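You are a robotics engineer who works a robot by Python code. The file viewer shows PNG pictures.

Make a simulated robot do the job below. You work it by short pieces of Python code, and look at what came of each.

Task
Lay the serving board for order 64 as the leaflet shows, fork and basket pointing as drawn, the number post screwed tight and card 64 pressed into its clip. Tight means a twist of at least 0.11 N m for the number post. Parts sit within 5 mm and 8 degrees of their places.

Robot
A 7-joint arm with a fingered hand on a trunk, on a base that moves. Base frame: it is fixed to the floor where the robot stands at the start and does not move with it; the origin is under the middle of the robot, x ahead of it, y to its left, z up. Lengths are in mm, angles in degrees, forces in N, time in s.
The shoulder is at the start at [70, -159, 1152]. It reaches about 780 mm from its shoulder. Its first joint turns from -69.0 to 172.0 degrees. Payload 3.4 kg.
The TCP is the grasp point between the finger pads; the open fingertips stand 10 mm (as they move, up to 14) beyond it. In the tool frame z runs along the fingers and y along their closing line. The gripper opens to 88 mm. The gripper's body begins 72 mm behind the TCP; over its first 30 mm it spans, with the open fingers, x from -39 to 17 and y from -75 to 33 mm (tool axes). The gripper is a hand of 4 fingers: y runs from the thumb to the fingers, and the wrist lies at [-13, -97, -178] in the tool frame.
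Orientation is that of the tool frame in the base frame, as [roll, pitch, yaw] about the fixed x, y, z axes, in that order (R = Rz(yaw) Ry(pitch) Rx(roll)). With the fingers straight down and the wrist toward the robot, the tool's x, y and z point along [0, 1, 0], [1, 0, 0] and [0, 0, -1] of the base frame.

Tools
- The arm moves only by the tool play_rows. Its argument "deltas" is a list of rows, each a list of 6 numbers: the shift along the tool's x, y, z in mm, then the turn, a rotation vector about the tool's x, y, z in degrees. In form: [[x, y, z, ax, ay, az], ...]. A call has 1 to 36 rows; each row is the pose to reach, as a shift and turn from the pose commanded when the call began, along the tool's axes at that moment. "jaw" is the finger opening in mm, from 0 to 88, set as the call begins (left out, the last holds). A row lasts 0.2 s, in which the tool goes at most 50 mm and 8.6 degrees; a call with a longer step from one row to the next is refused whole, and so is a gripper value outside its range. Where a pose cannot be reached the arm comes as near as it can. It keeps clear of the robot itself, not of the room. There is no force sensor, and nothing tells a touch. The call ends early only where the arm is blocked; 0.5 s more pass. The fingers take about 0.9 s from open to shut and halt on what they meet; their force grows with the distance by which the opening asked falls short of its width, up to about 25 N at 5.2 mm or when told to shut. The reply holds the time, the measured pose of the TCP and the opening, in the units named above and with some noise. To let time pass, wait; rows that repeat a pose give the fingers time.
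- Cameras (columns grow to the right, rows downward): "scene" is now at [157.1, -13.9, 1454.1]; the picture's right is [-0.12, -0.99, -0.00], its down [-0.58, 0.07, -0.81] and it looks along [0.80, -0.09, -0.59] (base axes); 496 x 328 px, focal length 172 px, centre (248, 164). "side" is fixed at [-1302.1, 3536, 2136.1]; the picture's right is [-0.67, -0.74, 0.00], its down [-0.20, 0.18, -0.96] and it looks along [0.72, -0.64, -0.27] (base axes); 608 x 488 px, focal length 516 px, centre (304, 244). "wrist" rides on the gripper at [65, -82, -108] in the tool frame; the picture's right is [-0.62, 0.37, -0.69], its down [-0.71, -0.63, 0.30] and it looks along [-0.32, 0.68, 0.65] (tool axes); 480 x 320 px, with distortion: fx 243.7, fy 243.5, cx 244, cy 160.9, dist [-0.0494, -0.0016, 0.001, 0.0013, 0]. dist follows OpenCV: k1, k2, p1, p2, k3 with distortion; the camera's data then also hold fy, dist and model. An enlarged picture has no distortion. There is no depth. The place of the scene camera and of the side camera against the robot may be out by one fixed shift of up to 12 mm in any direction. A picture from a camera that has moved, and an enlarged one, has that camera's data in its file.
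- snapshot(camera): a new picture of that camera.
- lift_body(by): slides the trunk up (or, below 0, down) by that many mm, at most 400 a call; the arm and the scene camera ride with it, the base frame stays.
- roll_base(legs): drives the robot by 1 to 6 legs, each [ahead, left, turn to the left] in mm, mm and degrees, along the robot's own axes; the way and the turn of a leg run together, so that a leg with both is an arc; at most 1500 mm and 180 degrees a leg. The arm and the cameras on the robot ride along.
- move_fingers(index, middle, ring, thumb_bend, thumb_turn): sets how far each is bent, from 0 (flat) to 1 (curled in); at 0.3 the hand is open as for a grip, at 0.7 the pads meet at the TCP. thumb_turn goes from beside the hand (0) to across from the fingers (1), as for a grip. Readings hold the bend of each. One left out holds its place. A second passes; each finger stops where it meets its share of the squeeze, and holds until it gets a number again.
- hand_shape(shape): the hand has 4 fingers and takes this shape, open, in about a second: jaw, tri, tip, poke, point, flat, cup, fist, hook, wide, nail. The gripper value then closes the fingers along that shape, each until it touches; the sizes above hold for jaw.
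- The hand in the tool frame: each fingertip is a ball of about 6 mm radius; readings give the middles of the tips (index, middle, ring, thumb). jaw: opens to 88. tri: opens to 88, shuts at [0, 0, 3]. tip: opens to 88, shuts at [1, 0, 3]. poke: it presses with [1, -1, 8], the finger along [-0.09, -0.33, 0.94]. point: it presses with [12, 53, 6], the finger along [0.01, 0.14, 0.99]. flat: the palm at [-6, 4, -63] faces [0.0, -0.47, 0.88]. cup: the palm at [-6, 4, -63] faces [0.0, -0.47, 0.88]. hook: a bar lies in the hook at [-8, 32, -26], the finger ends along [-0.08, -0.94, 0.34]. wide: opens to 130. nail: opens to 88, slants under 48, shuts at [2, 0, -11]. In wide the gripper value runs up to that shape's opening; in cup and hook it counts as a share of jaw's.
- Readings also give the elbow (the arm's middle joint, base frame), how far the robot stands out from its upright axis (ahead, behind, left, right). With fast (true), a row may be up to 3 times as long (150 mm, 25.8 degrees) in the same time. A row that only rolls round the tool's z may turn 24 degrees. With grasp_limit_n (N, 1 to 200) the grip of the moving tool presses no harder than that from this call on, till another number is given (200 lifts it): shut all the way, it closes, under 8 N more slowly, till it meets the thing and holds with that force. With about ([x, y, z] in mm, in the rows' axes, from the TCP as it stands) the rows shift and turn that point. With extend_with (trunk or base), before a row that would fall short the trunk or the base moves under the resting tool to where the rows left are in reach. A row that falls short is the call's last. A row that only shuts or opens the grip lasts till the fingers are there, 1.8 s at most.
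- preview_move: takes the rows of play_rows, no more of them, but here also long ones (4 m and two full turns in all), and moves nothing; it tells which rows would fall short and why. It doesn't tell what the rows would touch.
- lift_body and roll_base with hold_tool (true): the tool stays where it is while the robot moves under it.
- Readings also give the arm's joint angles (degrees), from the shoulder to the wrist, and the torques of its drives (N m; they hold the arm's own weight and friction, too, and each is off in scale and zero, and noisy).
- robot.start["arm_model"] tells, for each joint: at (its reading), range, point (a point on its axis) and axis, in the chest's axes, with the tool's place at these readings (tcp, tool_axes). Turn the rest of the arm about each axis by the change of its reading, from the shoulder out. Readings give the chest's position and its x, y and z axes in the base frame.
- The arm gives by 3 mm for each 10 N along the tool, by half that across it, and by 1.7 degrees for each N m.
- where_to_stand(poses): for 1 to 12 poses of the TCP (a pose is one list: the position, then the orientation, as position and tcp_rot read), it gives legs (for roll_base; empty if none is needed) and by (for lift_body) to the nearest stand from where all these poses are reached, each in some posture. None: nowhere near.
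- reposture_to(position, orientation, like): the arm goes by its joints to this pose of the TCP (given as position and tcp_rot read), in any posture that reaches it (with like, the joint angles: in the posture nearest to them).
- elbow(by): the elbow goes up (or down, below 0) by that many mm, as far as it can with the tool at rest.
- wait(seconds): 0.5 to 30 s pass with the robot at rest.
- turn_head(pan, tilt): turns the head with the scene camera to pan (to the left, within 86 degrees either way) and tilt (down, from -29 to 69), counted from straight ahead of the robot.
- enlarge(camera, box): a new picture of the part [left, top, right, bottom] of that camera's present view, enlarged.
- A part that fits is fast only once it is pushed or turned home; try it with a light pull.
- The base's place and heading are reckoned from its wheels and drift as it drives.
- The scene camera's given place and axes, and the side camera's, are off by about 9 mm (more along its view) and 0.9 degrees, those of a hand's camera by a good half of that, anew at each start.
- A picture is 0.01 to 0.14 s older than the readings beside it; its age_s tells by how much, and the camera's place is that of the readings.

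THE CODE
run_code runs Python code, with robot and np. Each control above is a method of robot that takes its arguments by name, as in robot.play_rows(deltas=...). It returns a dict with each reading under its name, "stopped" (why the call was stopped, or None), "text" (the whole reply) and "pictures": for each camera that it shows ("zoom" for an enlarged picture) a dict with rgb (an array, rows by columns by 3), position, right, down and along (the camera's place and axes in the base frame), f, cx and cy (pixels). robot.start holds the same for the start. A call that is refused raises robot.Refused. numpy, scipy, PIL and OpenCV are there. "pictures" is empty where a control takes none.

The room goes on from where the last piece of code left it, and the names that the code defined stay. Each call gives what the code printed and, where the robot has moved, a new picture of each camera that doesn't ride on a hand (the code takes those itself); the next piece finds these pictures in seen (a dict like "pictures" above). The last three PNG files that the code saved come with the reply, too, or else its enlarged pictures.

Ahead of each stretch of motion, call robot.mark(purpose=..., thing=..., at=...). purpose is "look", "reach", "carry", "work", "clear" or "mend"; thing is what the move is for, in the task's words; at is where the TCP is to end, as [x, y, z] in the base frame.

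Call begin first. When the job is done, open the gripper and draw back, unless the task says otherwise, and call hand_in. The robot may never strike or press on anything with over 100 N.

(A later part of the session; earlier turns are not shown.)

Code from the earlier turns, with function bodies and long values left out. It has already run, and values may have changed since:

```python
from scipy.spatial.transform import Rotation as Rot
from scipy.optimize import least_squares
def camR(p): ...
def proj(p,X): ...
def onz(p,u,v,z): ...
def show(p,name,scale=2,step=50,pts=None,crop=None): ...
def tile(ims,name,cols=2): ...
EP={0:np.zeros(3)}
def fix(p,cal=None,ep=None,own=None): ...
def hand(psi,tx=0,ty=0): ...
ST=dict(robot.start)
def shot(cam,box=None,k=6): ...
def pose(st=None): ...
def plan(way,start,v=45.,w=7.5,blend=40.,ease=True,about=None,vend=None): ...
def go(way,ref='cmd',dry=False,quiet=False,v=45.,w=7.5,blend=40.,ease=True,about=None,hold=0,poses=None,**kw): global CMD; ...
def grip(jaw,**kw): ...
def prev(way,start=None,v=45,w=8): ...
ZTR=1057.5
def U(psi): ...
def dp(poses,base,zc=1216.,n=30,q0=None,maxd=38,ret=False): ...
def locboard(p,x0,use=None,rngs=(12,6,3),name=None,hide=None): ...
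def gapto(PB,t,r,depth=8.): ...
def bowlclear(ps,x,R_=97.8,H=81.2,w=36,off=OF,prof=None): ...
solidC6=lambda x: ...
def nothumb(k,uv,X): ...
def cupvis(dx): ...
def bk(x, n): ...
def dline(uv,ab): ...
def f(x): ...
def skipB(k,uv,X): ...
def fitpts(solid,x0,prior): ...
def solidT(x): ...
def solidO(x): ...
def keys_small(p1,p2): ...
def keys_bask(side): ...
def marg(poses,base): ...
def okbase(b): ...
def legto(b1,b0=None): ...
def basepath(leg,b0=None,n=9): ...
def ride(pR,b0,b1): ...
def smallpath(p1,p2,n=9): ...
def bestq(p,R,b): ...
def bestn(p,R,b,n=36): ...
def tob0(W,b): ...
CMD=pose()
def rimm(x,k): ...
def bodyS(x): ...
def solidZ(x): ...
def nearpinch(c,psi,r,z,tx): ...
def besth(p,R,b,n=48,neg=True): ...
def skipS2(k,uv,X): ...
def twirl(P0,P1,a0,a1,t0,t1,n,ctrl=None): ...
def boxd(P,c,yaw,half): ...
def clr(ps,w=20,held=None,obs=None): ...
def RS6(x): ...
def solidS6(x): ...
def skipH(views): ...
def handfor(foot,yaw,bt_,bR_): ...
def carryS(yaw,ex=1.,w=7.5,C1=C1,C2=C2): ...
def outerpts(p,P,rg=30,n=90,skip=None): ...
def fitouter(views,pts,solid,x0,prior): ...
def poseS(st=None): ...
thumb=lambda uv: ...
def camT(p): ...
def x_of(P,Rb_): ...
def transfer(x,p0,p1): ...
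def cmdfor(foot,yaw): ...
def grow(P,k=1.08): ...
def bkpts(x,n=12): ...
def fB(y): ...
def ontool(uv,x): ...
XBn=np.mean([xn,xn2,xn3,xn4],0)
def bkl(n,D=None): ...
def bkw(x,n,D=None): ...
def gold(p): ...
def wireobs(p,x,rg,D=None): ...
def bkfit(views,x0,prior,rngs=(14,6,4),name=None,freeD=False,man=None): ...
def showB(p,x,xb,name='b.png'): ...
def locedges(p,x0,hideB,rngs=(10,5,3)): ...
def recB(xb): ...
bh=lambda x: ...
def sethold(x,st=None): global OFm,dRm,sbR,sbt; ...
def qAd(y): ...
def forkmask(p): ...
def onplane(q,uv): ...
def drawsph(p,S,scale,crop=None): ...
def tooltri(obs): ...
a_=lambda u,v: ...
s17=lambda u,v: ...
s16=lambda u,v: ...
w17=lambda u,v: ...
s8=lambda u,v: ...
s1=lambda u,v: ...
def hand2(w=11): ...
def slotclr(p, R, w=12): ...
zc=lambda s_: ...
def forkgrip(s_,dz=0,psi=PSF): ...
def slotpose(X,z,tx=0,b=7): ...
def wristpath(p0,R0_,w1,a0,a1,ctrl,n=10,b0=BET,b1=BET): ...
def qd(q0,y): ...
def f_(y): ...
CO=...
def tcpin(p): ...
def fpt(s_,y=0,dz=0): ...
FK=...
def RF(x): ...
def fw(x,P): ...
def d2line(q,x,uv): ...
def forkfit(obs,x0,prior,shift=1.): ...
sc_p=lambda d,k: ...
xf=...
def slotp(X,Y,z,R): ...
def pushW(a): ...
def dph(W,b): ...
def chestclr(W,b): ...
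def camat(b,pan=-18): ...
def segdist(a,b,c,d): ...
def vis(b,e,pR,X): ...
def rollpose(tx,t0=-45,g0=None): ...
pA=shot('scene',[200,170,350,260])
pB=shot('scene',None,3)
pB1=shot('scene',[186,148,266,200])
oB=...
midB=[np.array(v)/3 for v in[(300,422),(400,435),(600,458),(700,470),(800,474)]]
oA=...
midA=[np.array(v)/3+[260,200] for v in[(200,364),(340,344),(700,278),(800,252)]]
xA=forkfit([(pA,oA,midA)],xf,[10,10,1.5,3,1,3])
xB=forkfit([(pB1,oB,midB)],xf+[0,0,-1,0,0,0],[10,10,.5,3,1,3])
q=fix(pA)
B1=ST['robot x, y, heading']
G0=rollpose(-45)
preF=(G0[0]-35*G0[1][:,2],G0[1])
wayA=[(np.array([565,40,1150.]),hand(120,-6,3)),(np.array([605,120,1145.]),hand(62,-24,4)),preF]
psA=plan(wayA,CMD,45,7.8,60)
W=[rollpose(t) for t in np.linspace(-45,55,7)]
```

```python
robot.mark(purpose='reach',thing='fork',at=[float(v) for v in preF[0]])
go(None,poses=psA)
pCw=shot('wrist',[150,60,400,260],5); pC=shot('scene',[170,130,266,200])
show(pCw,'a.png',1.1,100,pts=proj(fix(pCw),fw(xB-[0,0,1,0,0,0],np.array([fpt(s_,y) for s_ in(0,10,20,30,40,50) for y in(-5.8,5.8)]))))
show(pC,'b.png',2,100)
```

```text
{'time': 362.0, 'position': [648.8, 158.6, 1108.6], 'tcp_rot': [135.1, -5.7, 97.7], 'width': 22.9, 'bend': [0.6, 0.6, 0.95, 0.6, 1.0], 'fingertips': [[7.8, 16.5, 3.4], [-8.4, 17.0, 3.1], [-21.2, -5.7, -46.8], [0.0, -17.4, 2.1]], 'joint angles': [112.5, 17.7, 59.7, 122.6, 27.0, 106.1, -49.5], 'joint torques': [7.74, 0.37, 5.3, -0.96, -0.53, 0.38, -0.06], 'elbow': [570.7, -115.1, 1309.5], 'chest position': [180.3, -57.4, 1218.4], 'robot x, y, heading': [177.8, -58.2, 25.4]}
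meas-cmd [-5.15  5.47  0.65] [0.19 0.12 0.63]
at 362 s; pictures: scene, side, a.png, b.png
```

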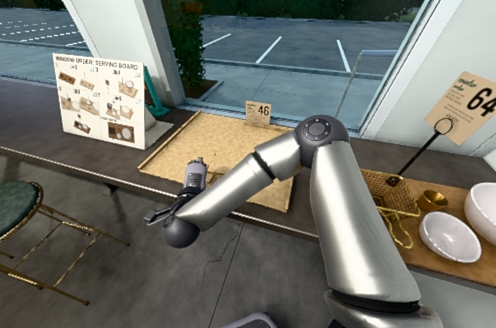

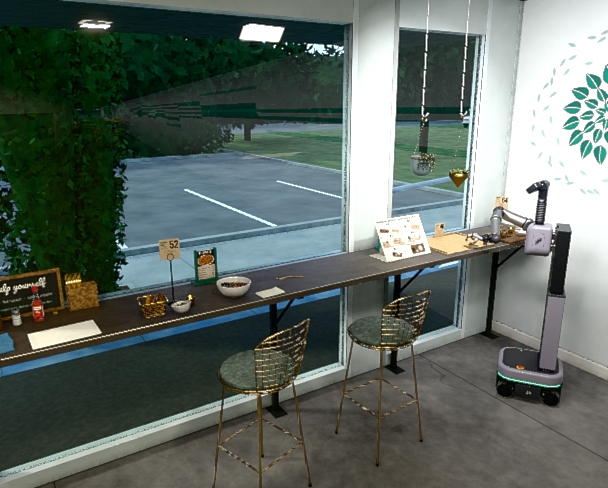

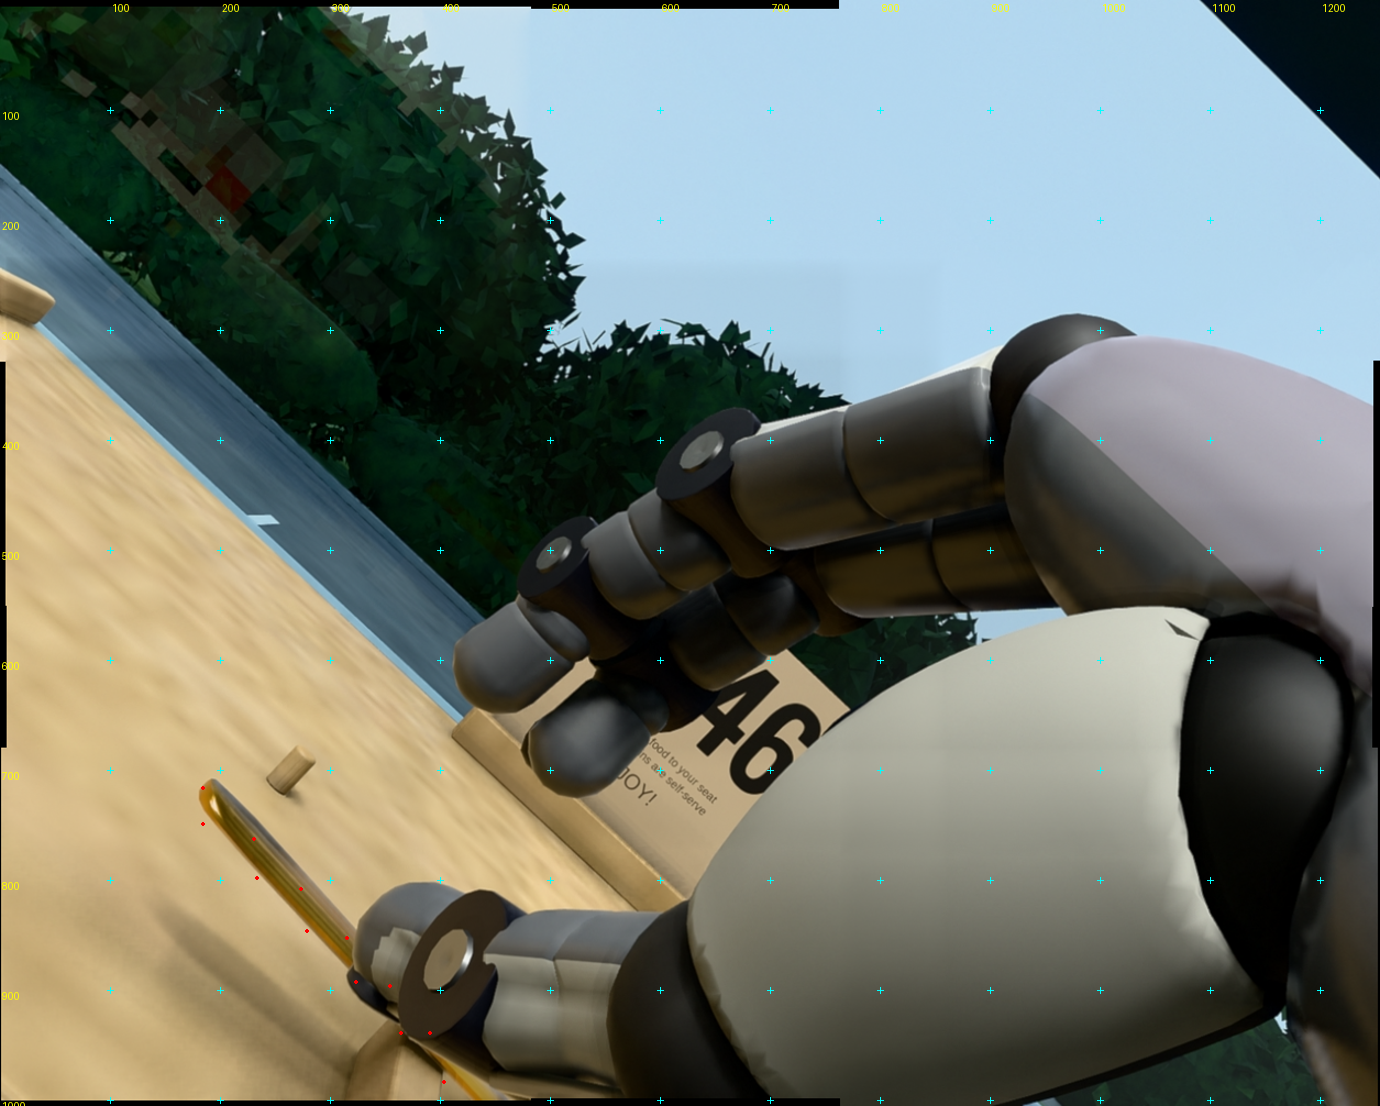

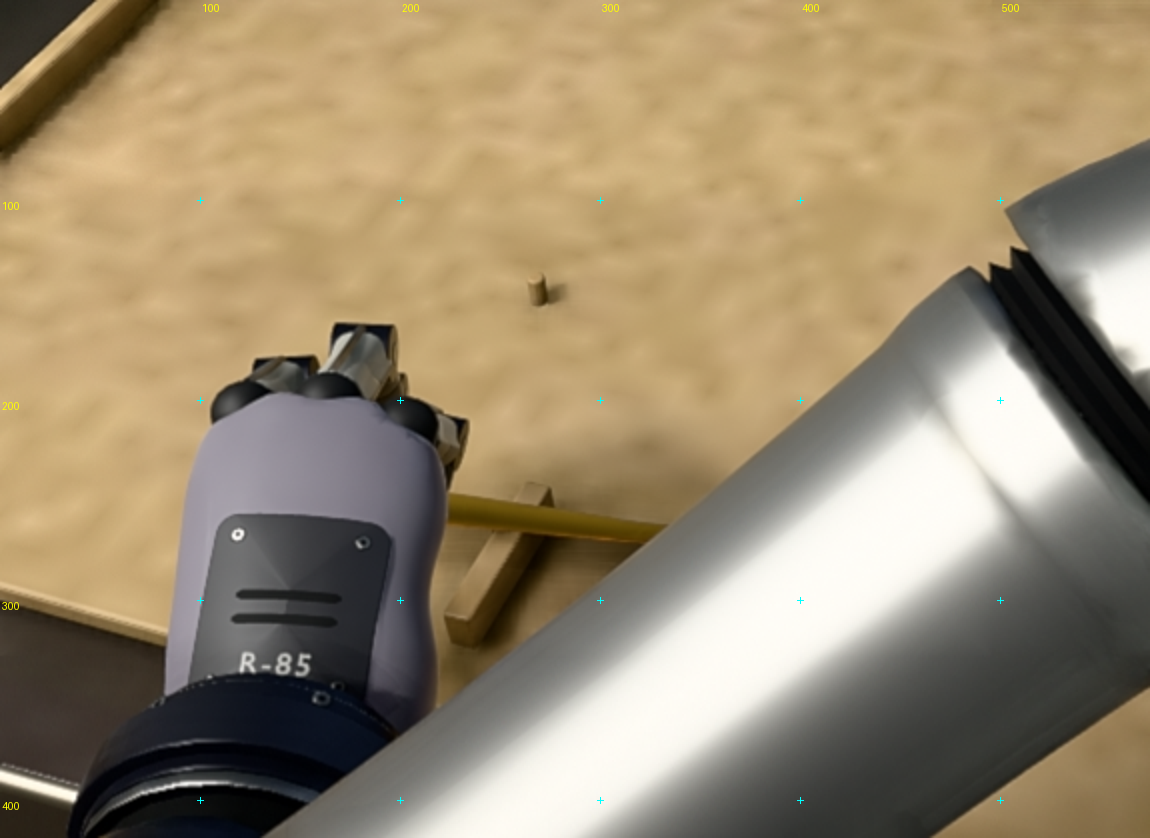

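```python
ws=[shot('wrist',[160,170,236,222],6) for _ in range(4)]
T=[fix(p)['position']-pose()[1]@CO for p in ws]; print(np.array(T),pose()[0])
r=robot.snapshot(camera='wrist'); print([k for k in r])
show(ws[0],'a.png',2.5,50,pts=proj(fix(ws[0]),fw(xB-[0,0,1,0,0,0],np.array([fpt(s_,0) for s_ in(0,10,20,30,40,50)]))))
r=robot.preview_move(deltas=[[0,0,0,0,0,0]]); print(r['text']); p_,R_=pose(); print(np.array(ST['fingertips'])@R_.T+p_)
```

```text
[[ 650.13  158.91 1109.51]
 [ 650.13  158.91 1109.51]
 [ 650.13  158.91 1109.51]
 [ 650.13  158.91 1109.51]] [ 648.8  158.6 1108.6]
['stopped', 'text', 'taken', 'pictures']
every row is in reach
fingertips at the last pose, as now bent (base frame): [[663.0, 165.0, 1119.0], [665.0, 150.0, 1118.0], [616.0, 128.0, 1136.0], [639.0, 157.0, 1095.0]]
[[ 661.84  167.27 1118.57]
 [ 664.15  151.26 1117.52]
 [ 615.28  129.86 1135.48]
 [ 637.87  158.5  1094.9 ]]
at 362 s; pictures: scene, side, a.png
```

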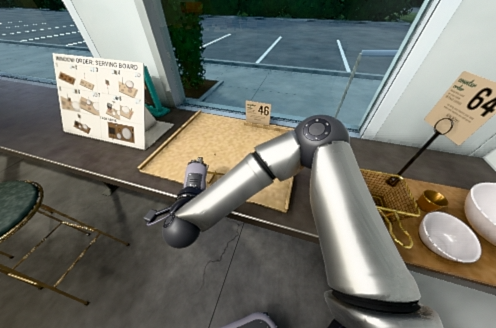

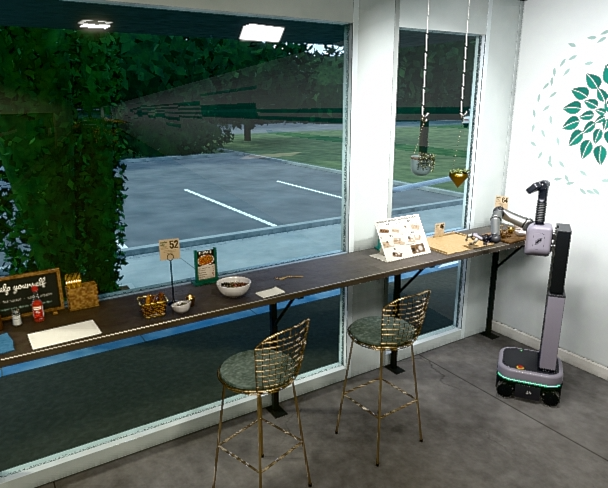

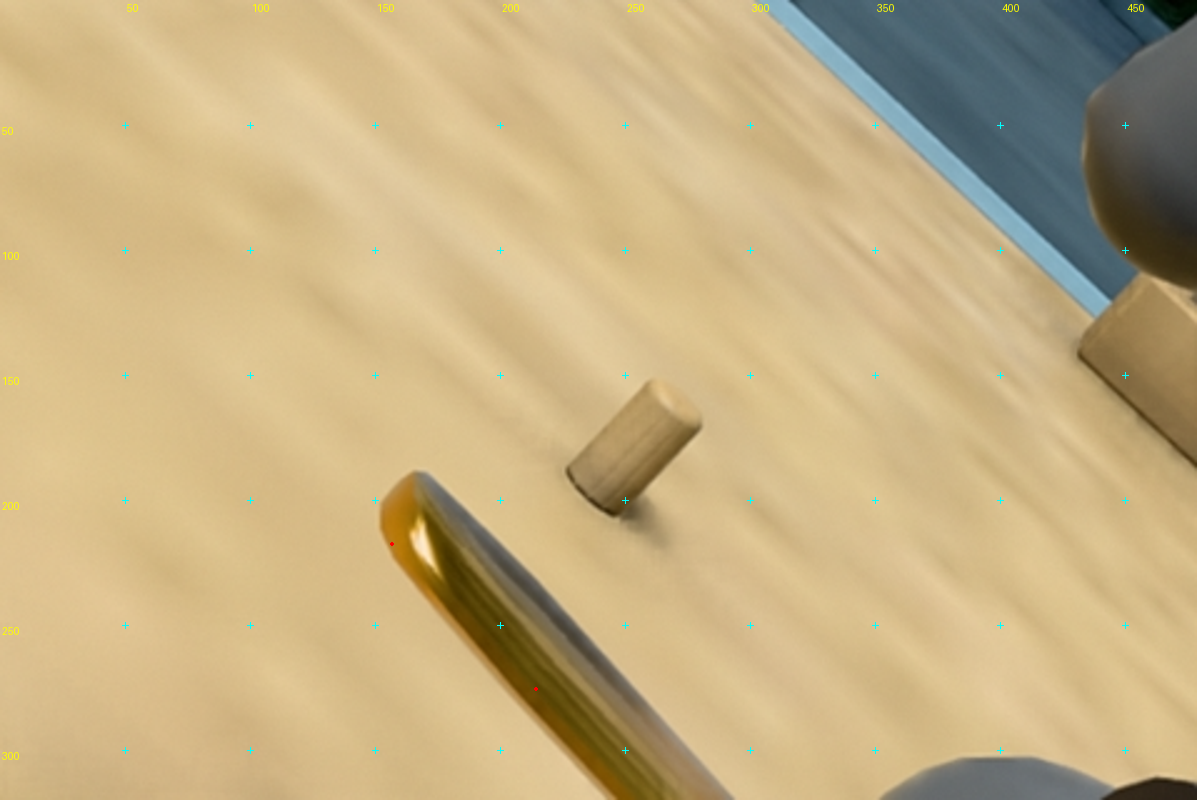

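```python
pD=shot('wrist',[130,150,420,320],5)
q=fix(pB1)
LMk={'r1FLt':onz(q,373/3,595/3,1070.8),'r1FRt':onz(q,410/3,601/3,1070.8),'r1FLb':onz(q,385/3,637/3,ZTR),'r1FRb':onz(q,419/3,642/3,ZTR),'r1BLt':onz(q,497/3,393/3,1070.8),'peg':onz(q,517/3,125/3,ZTR),'r2FLt':onz(q,934/3,760/3,1066),'r2FRt':onz(q,973/3,767/3,1066)}
print(LMk)
show(pD,'a.png',1.2,100,pts=np.r_[proj(fix(pD),np.array(list(LMk.values()))),proj(fix(pD),fw(xB-[0,0,1,0,0,0],np.array([fpt(s_,0) for s_ in range(0,190,10)])))])
```

```text
{'r1FLt': array([ 650.41,  139.2 , 1070.8 ]), 'r1FRt': array([ 649.96,  132.5 , 1070.8 ]), 'r1FLb': array([ 651.7 ,  139.72, 1057.5 ]), 'r1FRb': array([ 651.41,  133.48, 1057.5 ]), 'r1BLt': array([ 699.42,  130.83, 1070.8 ]), 'peg': array([ 785.07,  152.23, 1057.5 ]), 'r2FLt': array([ 632.26,   38.19, 1066.  ]), 'r2FRt': array([ 631.71,   31.52, 1066.  ])}
at 362 s; pictures: a.png
```

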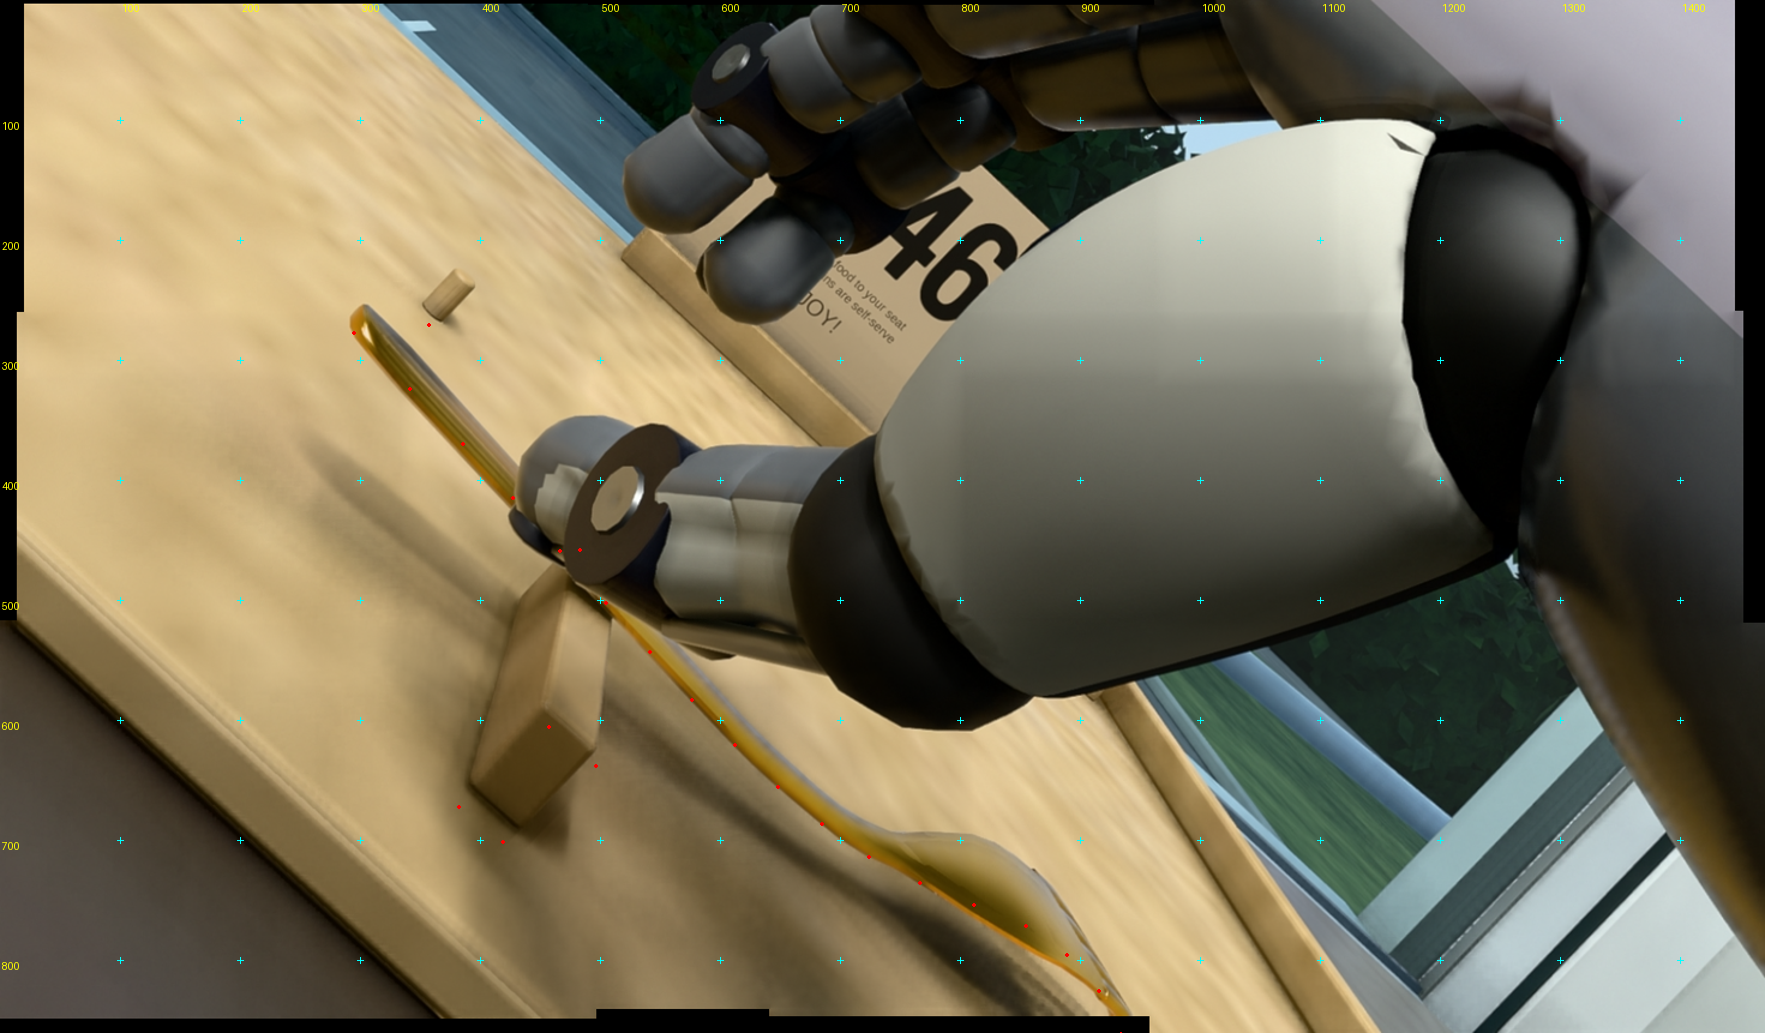

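```python
xF=xB-[0,0,1,0,0,0]
obs={'r1FLt':(553,707),'r1FRt':(596,749),'r1FLb':(472,783),'r1FRb':(518,826),'peg':(433,309)}
Xs=np.array([LMk[n] for n in obs]+list(fw(xF,np.array([FK['end'],FK['c2'],FK['c1']])))); Us=np.array(list(obs.values())+[(357,312),(1034,869),(1105,1000)])/1.2
mid=np.array([(440,405),(500,470),(700,683),(800,783),(870,838)])/1.2
q0_=fix(pD)
def f_(y):
    q=dict(q0_); R=Rot.from_rotvec(np.radians(y[3:])).as_matrix()@camR(q0_); q.update(position=q0_['position']+y[:3],right=R[:,0],down=R[:,1],along=R[:,2])
    return np.r_[((proj(q,Xs)-Us)/4).ravel(),[d2line(q,xF,uv)/4 for uv in mid],y[:3]/3,y[3:]/.4]
s=least_squares(f_,np.zeros(6)); print(s.x,np.sqrt(np.diag(np.linalg.inv(s.jac.T@s.jac))),s.fun.round(1))
Rd=Rot.from_rotvec(np.radians(s.x[3:])).as_matrix(); pc=q0_['position']+s.x[:3]; Rt=Rd@pose()[1]; tcpF=pc-Rt@CO; print('tcp in fork map',tcpF)
print('tips px',proj(fix(pD),np.array(ST['fingertips'])@pose()[1].T+fix(pD)['position']-pose()[1]@CO)*1.2)
```

```text
[ 0.43 -0.83 -1.45  0.24  0.14 -0.21] [1.01 0.71 0.93 0.21 0.27 0.21] [ 0.4  0.1  1.2 -0.5 -1.5  1.1 -1.9 -0.6 -0.3  0.5  0.8  1.2 -0.5  0.3  0.6 -0.3 -0.9 -1.1  0.2  0.1 -0.2  0.1 -0.3 -0.5  0.6  0.3 -0.5]
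tcp in fork map [ 650.33  157.7  1107.54]
tips px [[ 658.07  185.89]
 [ 751.16  280.26]
 [1191.02  462.8 ]
 [ 581.59  487.21]]
at 362 s; pictures: none, as the robot has not moved
```

```python
CMD=(np.array([650.0,157.7,1107.8]),pose()[1])
W=[rollpose(t) for t in np.linspace(-45,55,7)]
prev(W,w=9)
robot.mark(purpose='reach',thing='fork',at=[float(v) for v in G0[0]])
go([G0],v=12)
pE=shot('wrist',[170,130,340,280],6); pEs=shot('scene',[175,140,257,194])
show(pE,'a.png',1.4,100,pts=proj(fix(pE),fw(xF,np.array([fpt(s_,0) for s_ in range(0,100,10)])))); show(pEs,'b.png',2,100)
```

```text
12 every row is in reach
fingertips at the last pose, as now bent (base frame): [[693.0, 167.0, 1077.0], [695.0, 152.0, 1076.0], [725.0, 140.0, 1123.0], [675.0, 156.0, 1106.0]]
{'time': 363.9, 'position': [678.8, 159.3, 1084.8], 'tcp_rot': [135.2, -5.6, 97.0], 'width': 22.9, 'bend': [0.6, 0.6, 0.95, 0.6, 1.0], 'fingertips': [[7.8, 16.5, 3.4], [-8.4, 17.0, 3.1], [-21.2, -5.7, -46.8], [0.0, -17.4, 2.1]], 'joint angles': [110.1, 18.0, 55.8, 117.4, 23.5, 101.4, -48.5], 'joint torques': [8.11, 1.35, 4.75, -0.49, -0.68, 0.33, 0.06], 'elbow': [575.6, -113.7, 1298.8], 'chest position': [180.5, -57.3, 1218.4], 'robot x, y, heading': [177.8, -58.2, 25.4]}
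meas-cmd [0.58 0.76 1.49] [ 0.07  0.21 -0.06]
at 364 s; pictures: scene, side, a.png, b.png
```

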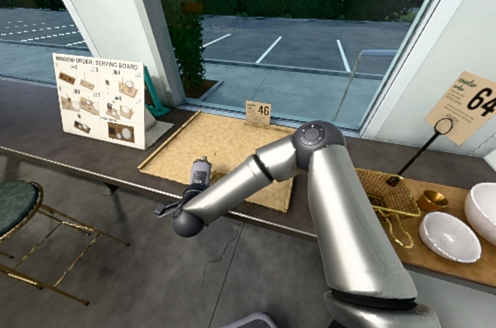

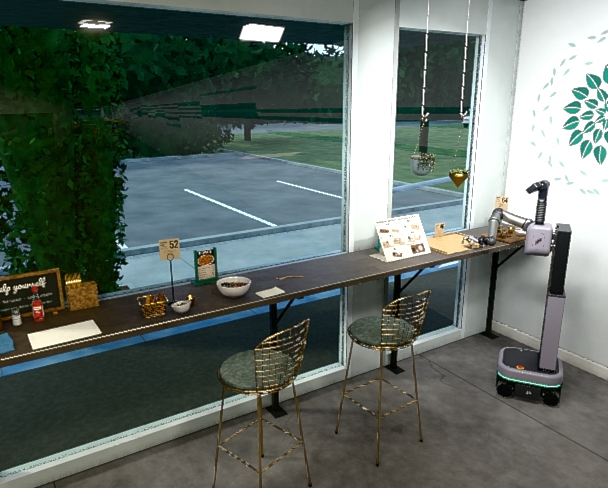

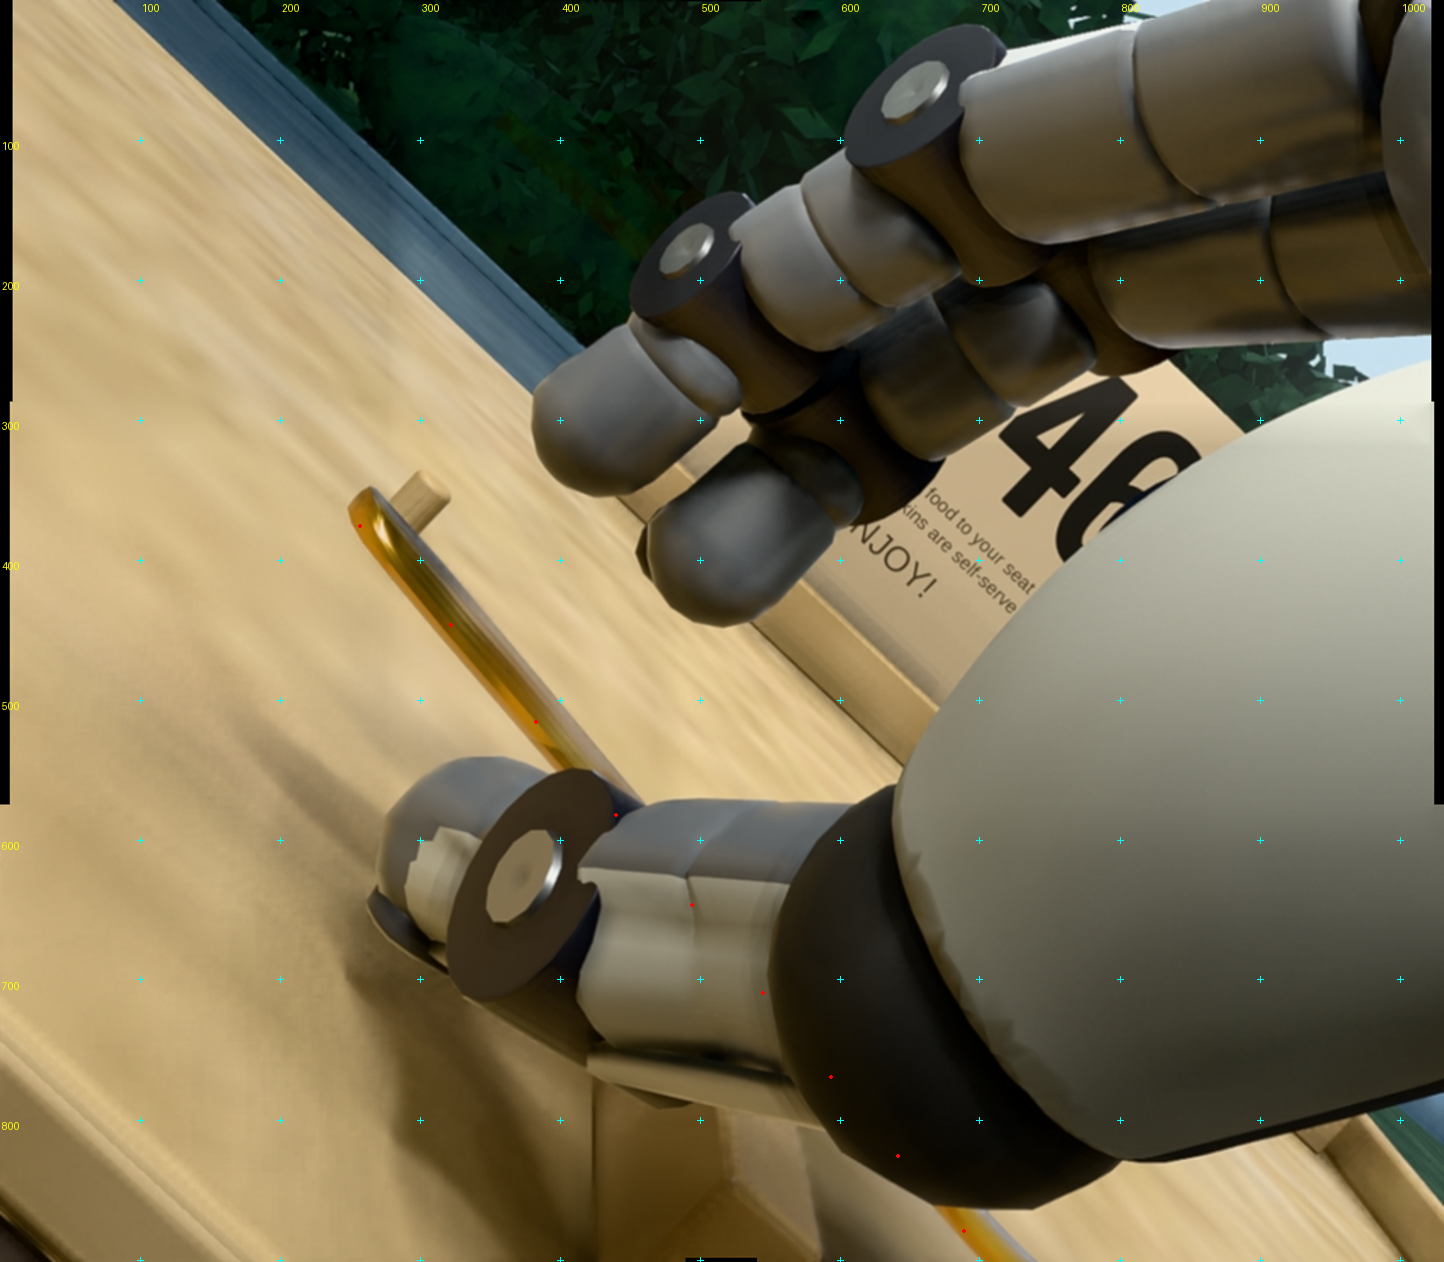

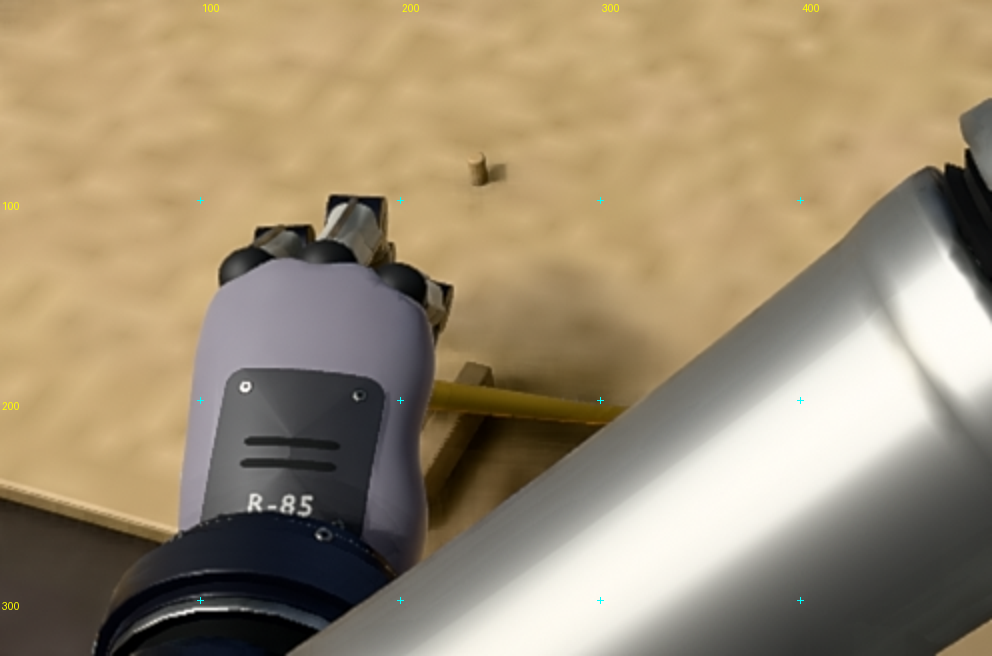

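```python
def fitcam(p,x,Xs,Us,mid,pr=(3,.3),sig=4):
    q0=fix(p)
    def f_(y):
        q=dict(q0); R=Rot.from_rotvec(np.radians(y[3:])).as_matrix()@camR(q0); q.update(position=q0['position']+y[:3],right=R[:,0],down=R[:,1],along=R[:,2])
        return np.r_[((proj(q,Xs)-Us)/sig).ravel(),[d2line(q,x,uv)/sig for uv in mid],y[:3]/pr[0],y[3:]/pr[1]]
    s=least_squares(f_,np.zeros(6)); print(s.x,np.sqrt(np.diag(np.linalg.inv(s.jac.T@s.jac))),s.fun.round(1))
    Rt=Rot.from_rotvec(np.radians(s.x[3:])).as_matrix()@pose(p['st'])[1]; return q0['position']+s.x[:3]-Rt@CO,Rt
Xs=np.array([fw(xF,FK['end'])[0],LMk['r1FLt'],LMk['r1FRt']]); Us=np.array([(361,499),(735,1178),(820,1250)])/1.4
tp,Rt=fitcam(pE,xF,Xs,Us,np.array([(420,580),(480,650),(600,778),(990,1238)])/1.4)
print(tp); print((fw(xF,np.array([fpt(s_,0) for s_ in(0,12,20,28)]))-tp)@Rt)
```

```text
[ 0.37 -1.65 -1.14  0.12 -0.04 -0.07] [0.94 0.84 0.71 0.23 0.26 0.29] [-0.8  1.   0.1  0.4 -0.6 -0.2 -1.  -1.1 -0.   0.4  0.1 -0.5 -0.4  0.4 -0.1 -0.2]
[ 678.88  157.91 1083.75]
[[20.34 -2.34  4.4 ]
 [ 8.32 -2.62  4.72]
 [ 0.3  -2.94  5.06]
 [-7.72 -3.25  5.4 ]]
at 364 s; pictures: none, as the robot has not moved
```

```python
robot.mark(purpose='work',thing='fork',at=[float(v) for v in G0[0]])
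grip(0,grasp_limit_n=7)
pG=shot('wrist',[170,130,340,320],5); pGs=shot('scene',[175,140,257,194])
show(pG,'a.png',1.4,100); show(pGs,'b.png',2,100)
```

```text
{'time': 365.6, 'position': [678.8, 158.2, 1084.9], 'tcp_rot': [135.2, -5.6, 97.0], 'width': 0.1, 'bend': [0.7, 0.71, 0.97, 0.7, 1.0], 'fingertips': [[8.3, 2.9, 3.0], [-7.0, 2.2, 1.8], [-20.4, -5.7, -49.6], [1.3, -3.1, 2.3]], 'joint angles': [110.2, 18.1, 55.7, 117.6, 23.5, 101.4, -48.4], 'joint torques': [8.44, 0.54, 5.03, -0.71, -0.6, 0.3, 0.01], 'elbow': [576.0, -115.8, 1297.6], 'chest position': [180.4, -57.4, 1218.4], 'robot x, y, heading': [177.8, -58.2, 25.4]}
meas-cmd [ 0.58 -0.34  1.59] [ 0.07  0.21 -0.06]
at 366 s; pictures: scene, side, a.png, b.png
```

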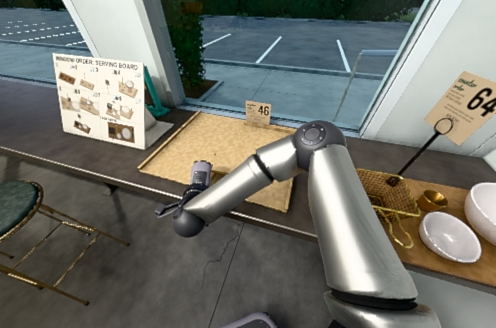

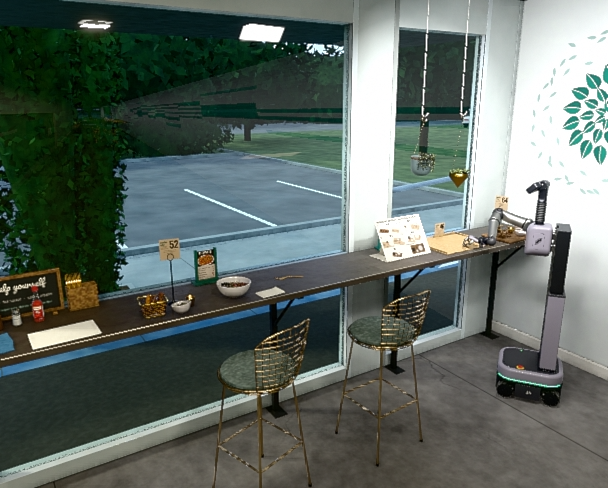

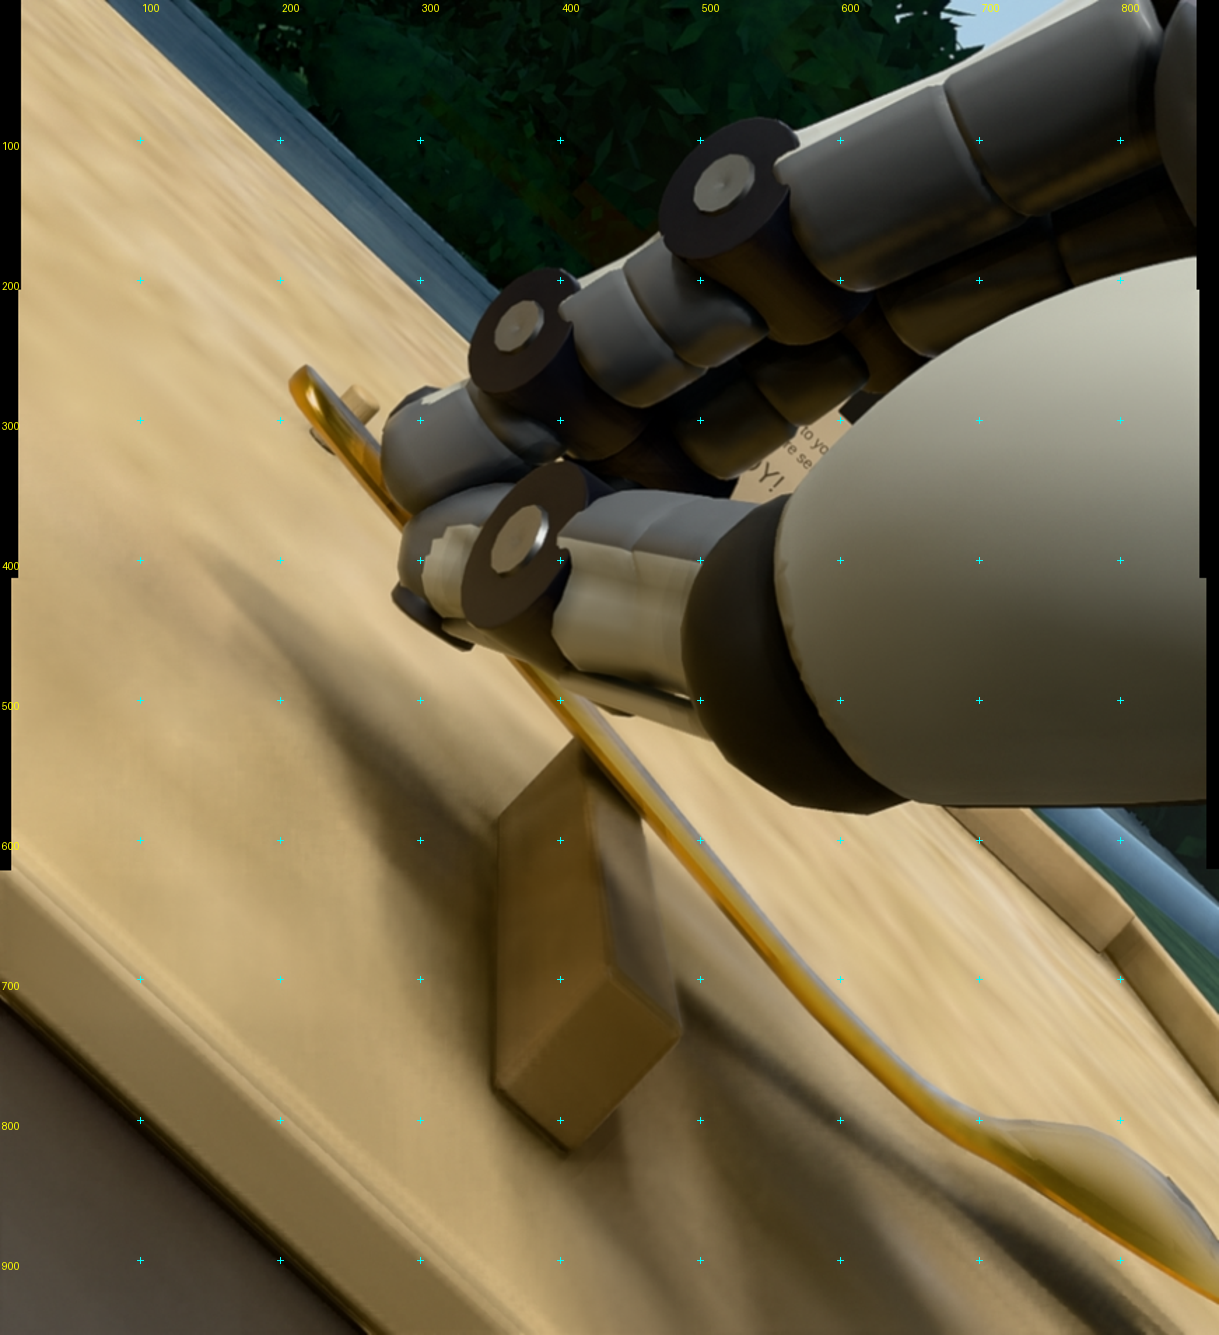

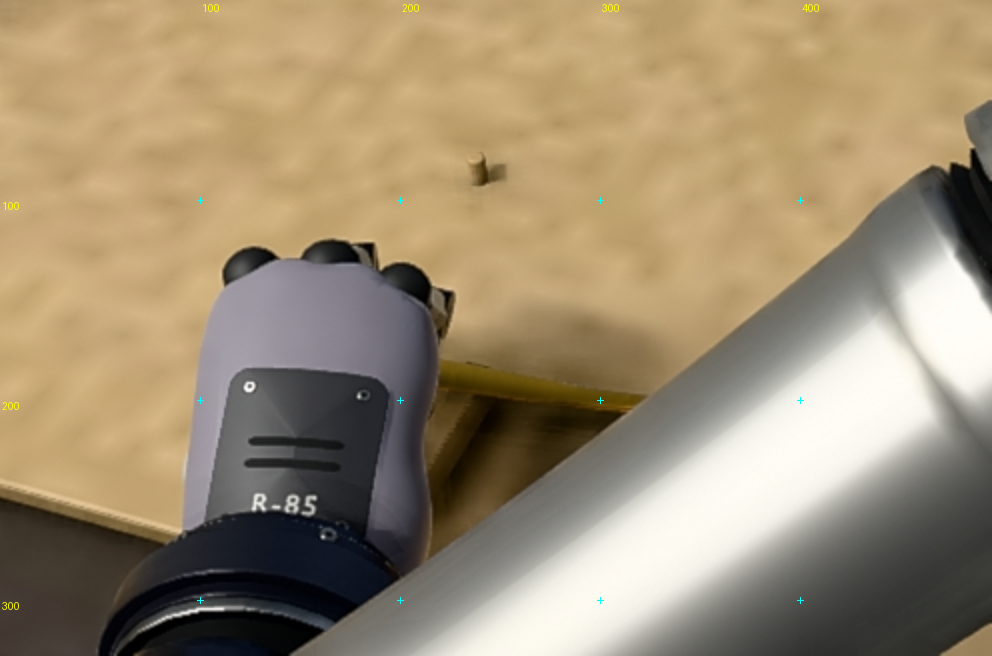

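```python
pG2=shot('scene',[200,160,241,187],12) if False else pGs
tile([show(pEs,None,5,20,crop=(200,160,340,240)),show(pGs,None,5,20,crop=(200,160,340,240))],'a.png',2)
q=fix(pB); 
tf=[onz(q,u,v,ZTR) for u,v in[(430,512),(700,581)]]; cf=[onz(q,u,v,1049.5) for u,v in[(300,520),(700,630)]]
show(pB,'b.png',3,50,crop=(380,480,880,720)); print(tf,cf)
pGw=shot('wrist',[130,150,420,320],5); show(pGw,'c.png',1.2,100)
```

```text
[array([ 676.05,  370.38, 1057.5 ]), array([ 624.09,   51.05, 1057.5 ])] [array([ 651.6 ,  516.39, 1049.5 ]), array([ 574.83,   42.03, 1049.5 ])]
at 366 s; pictures: a.png, b.png, c.png
```

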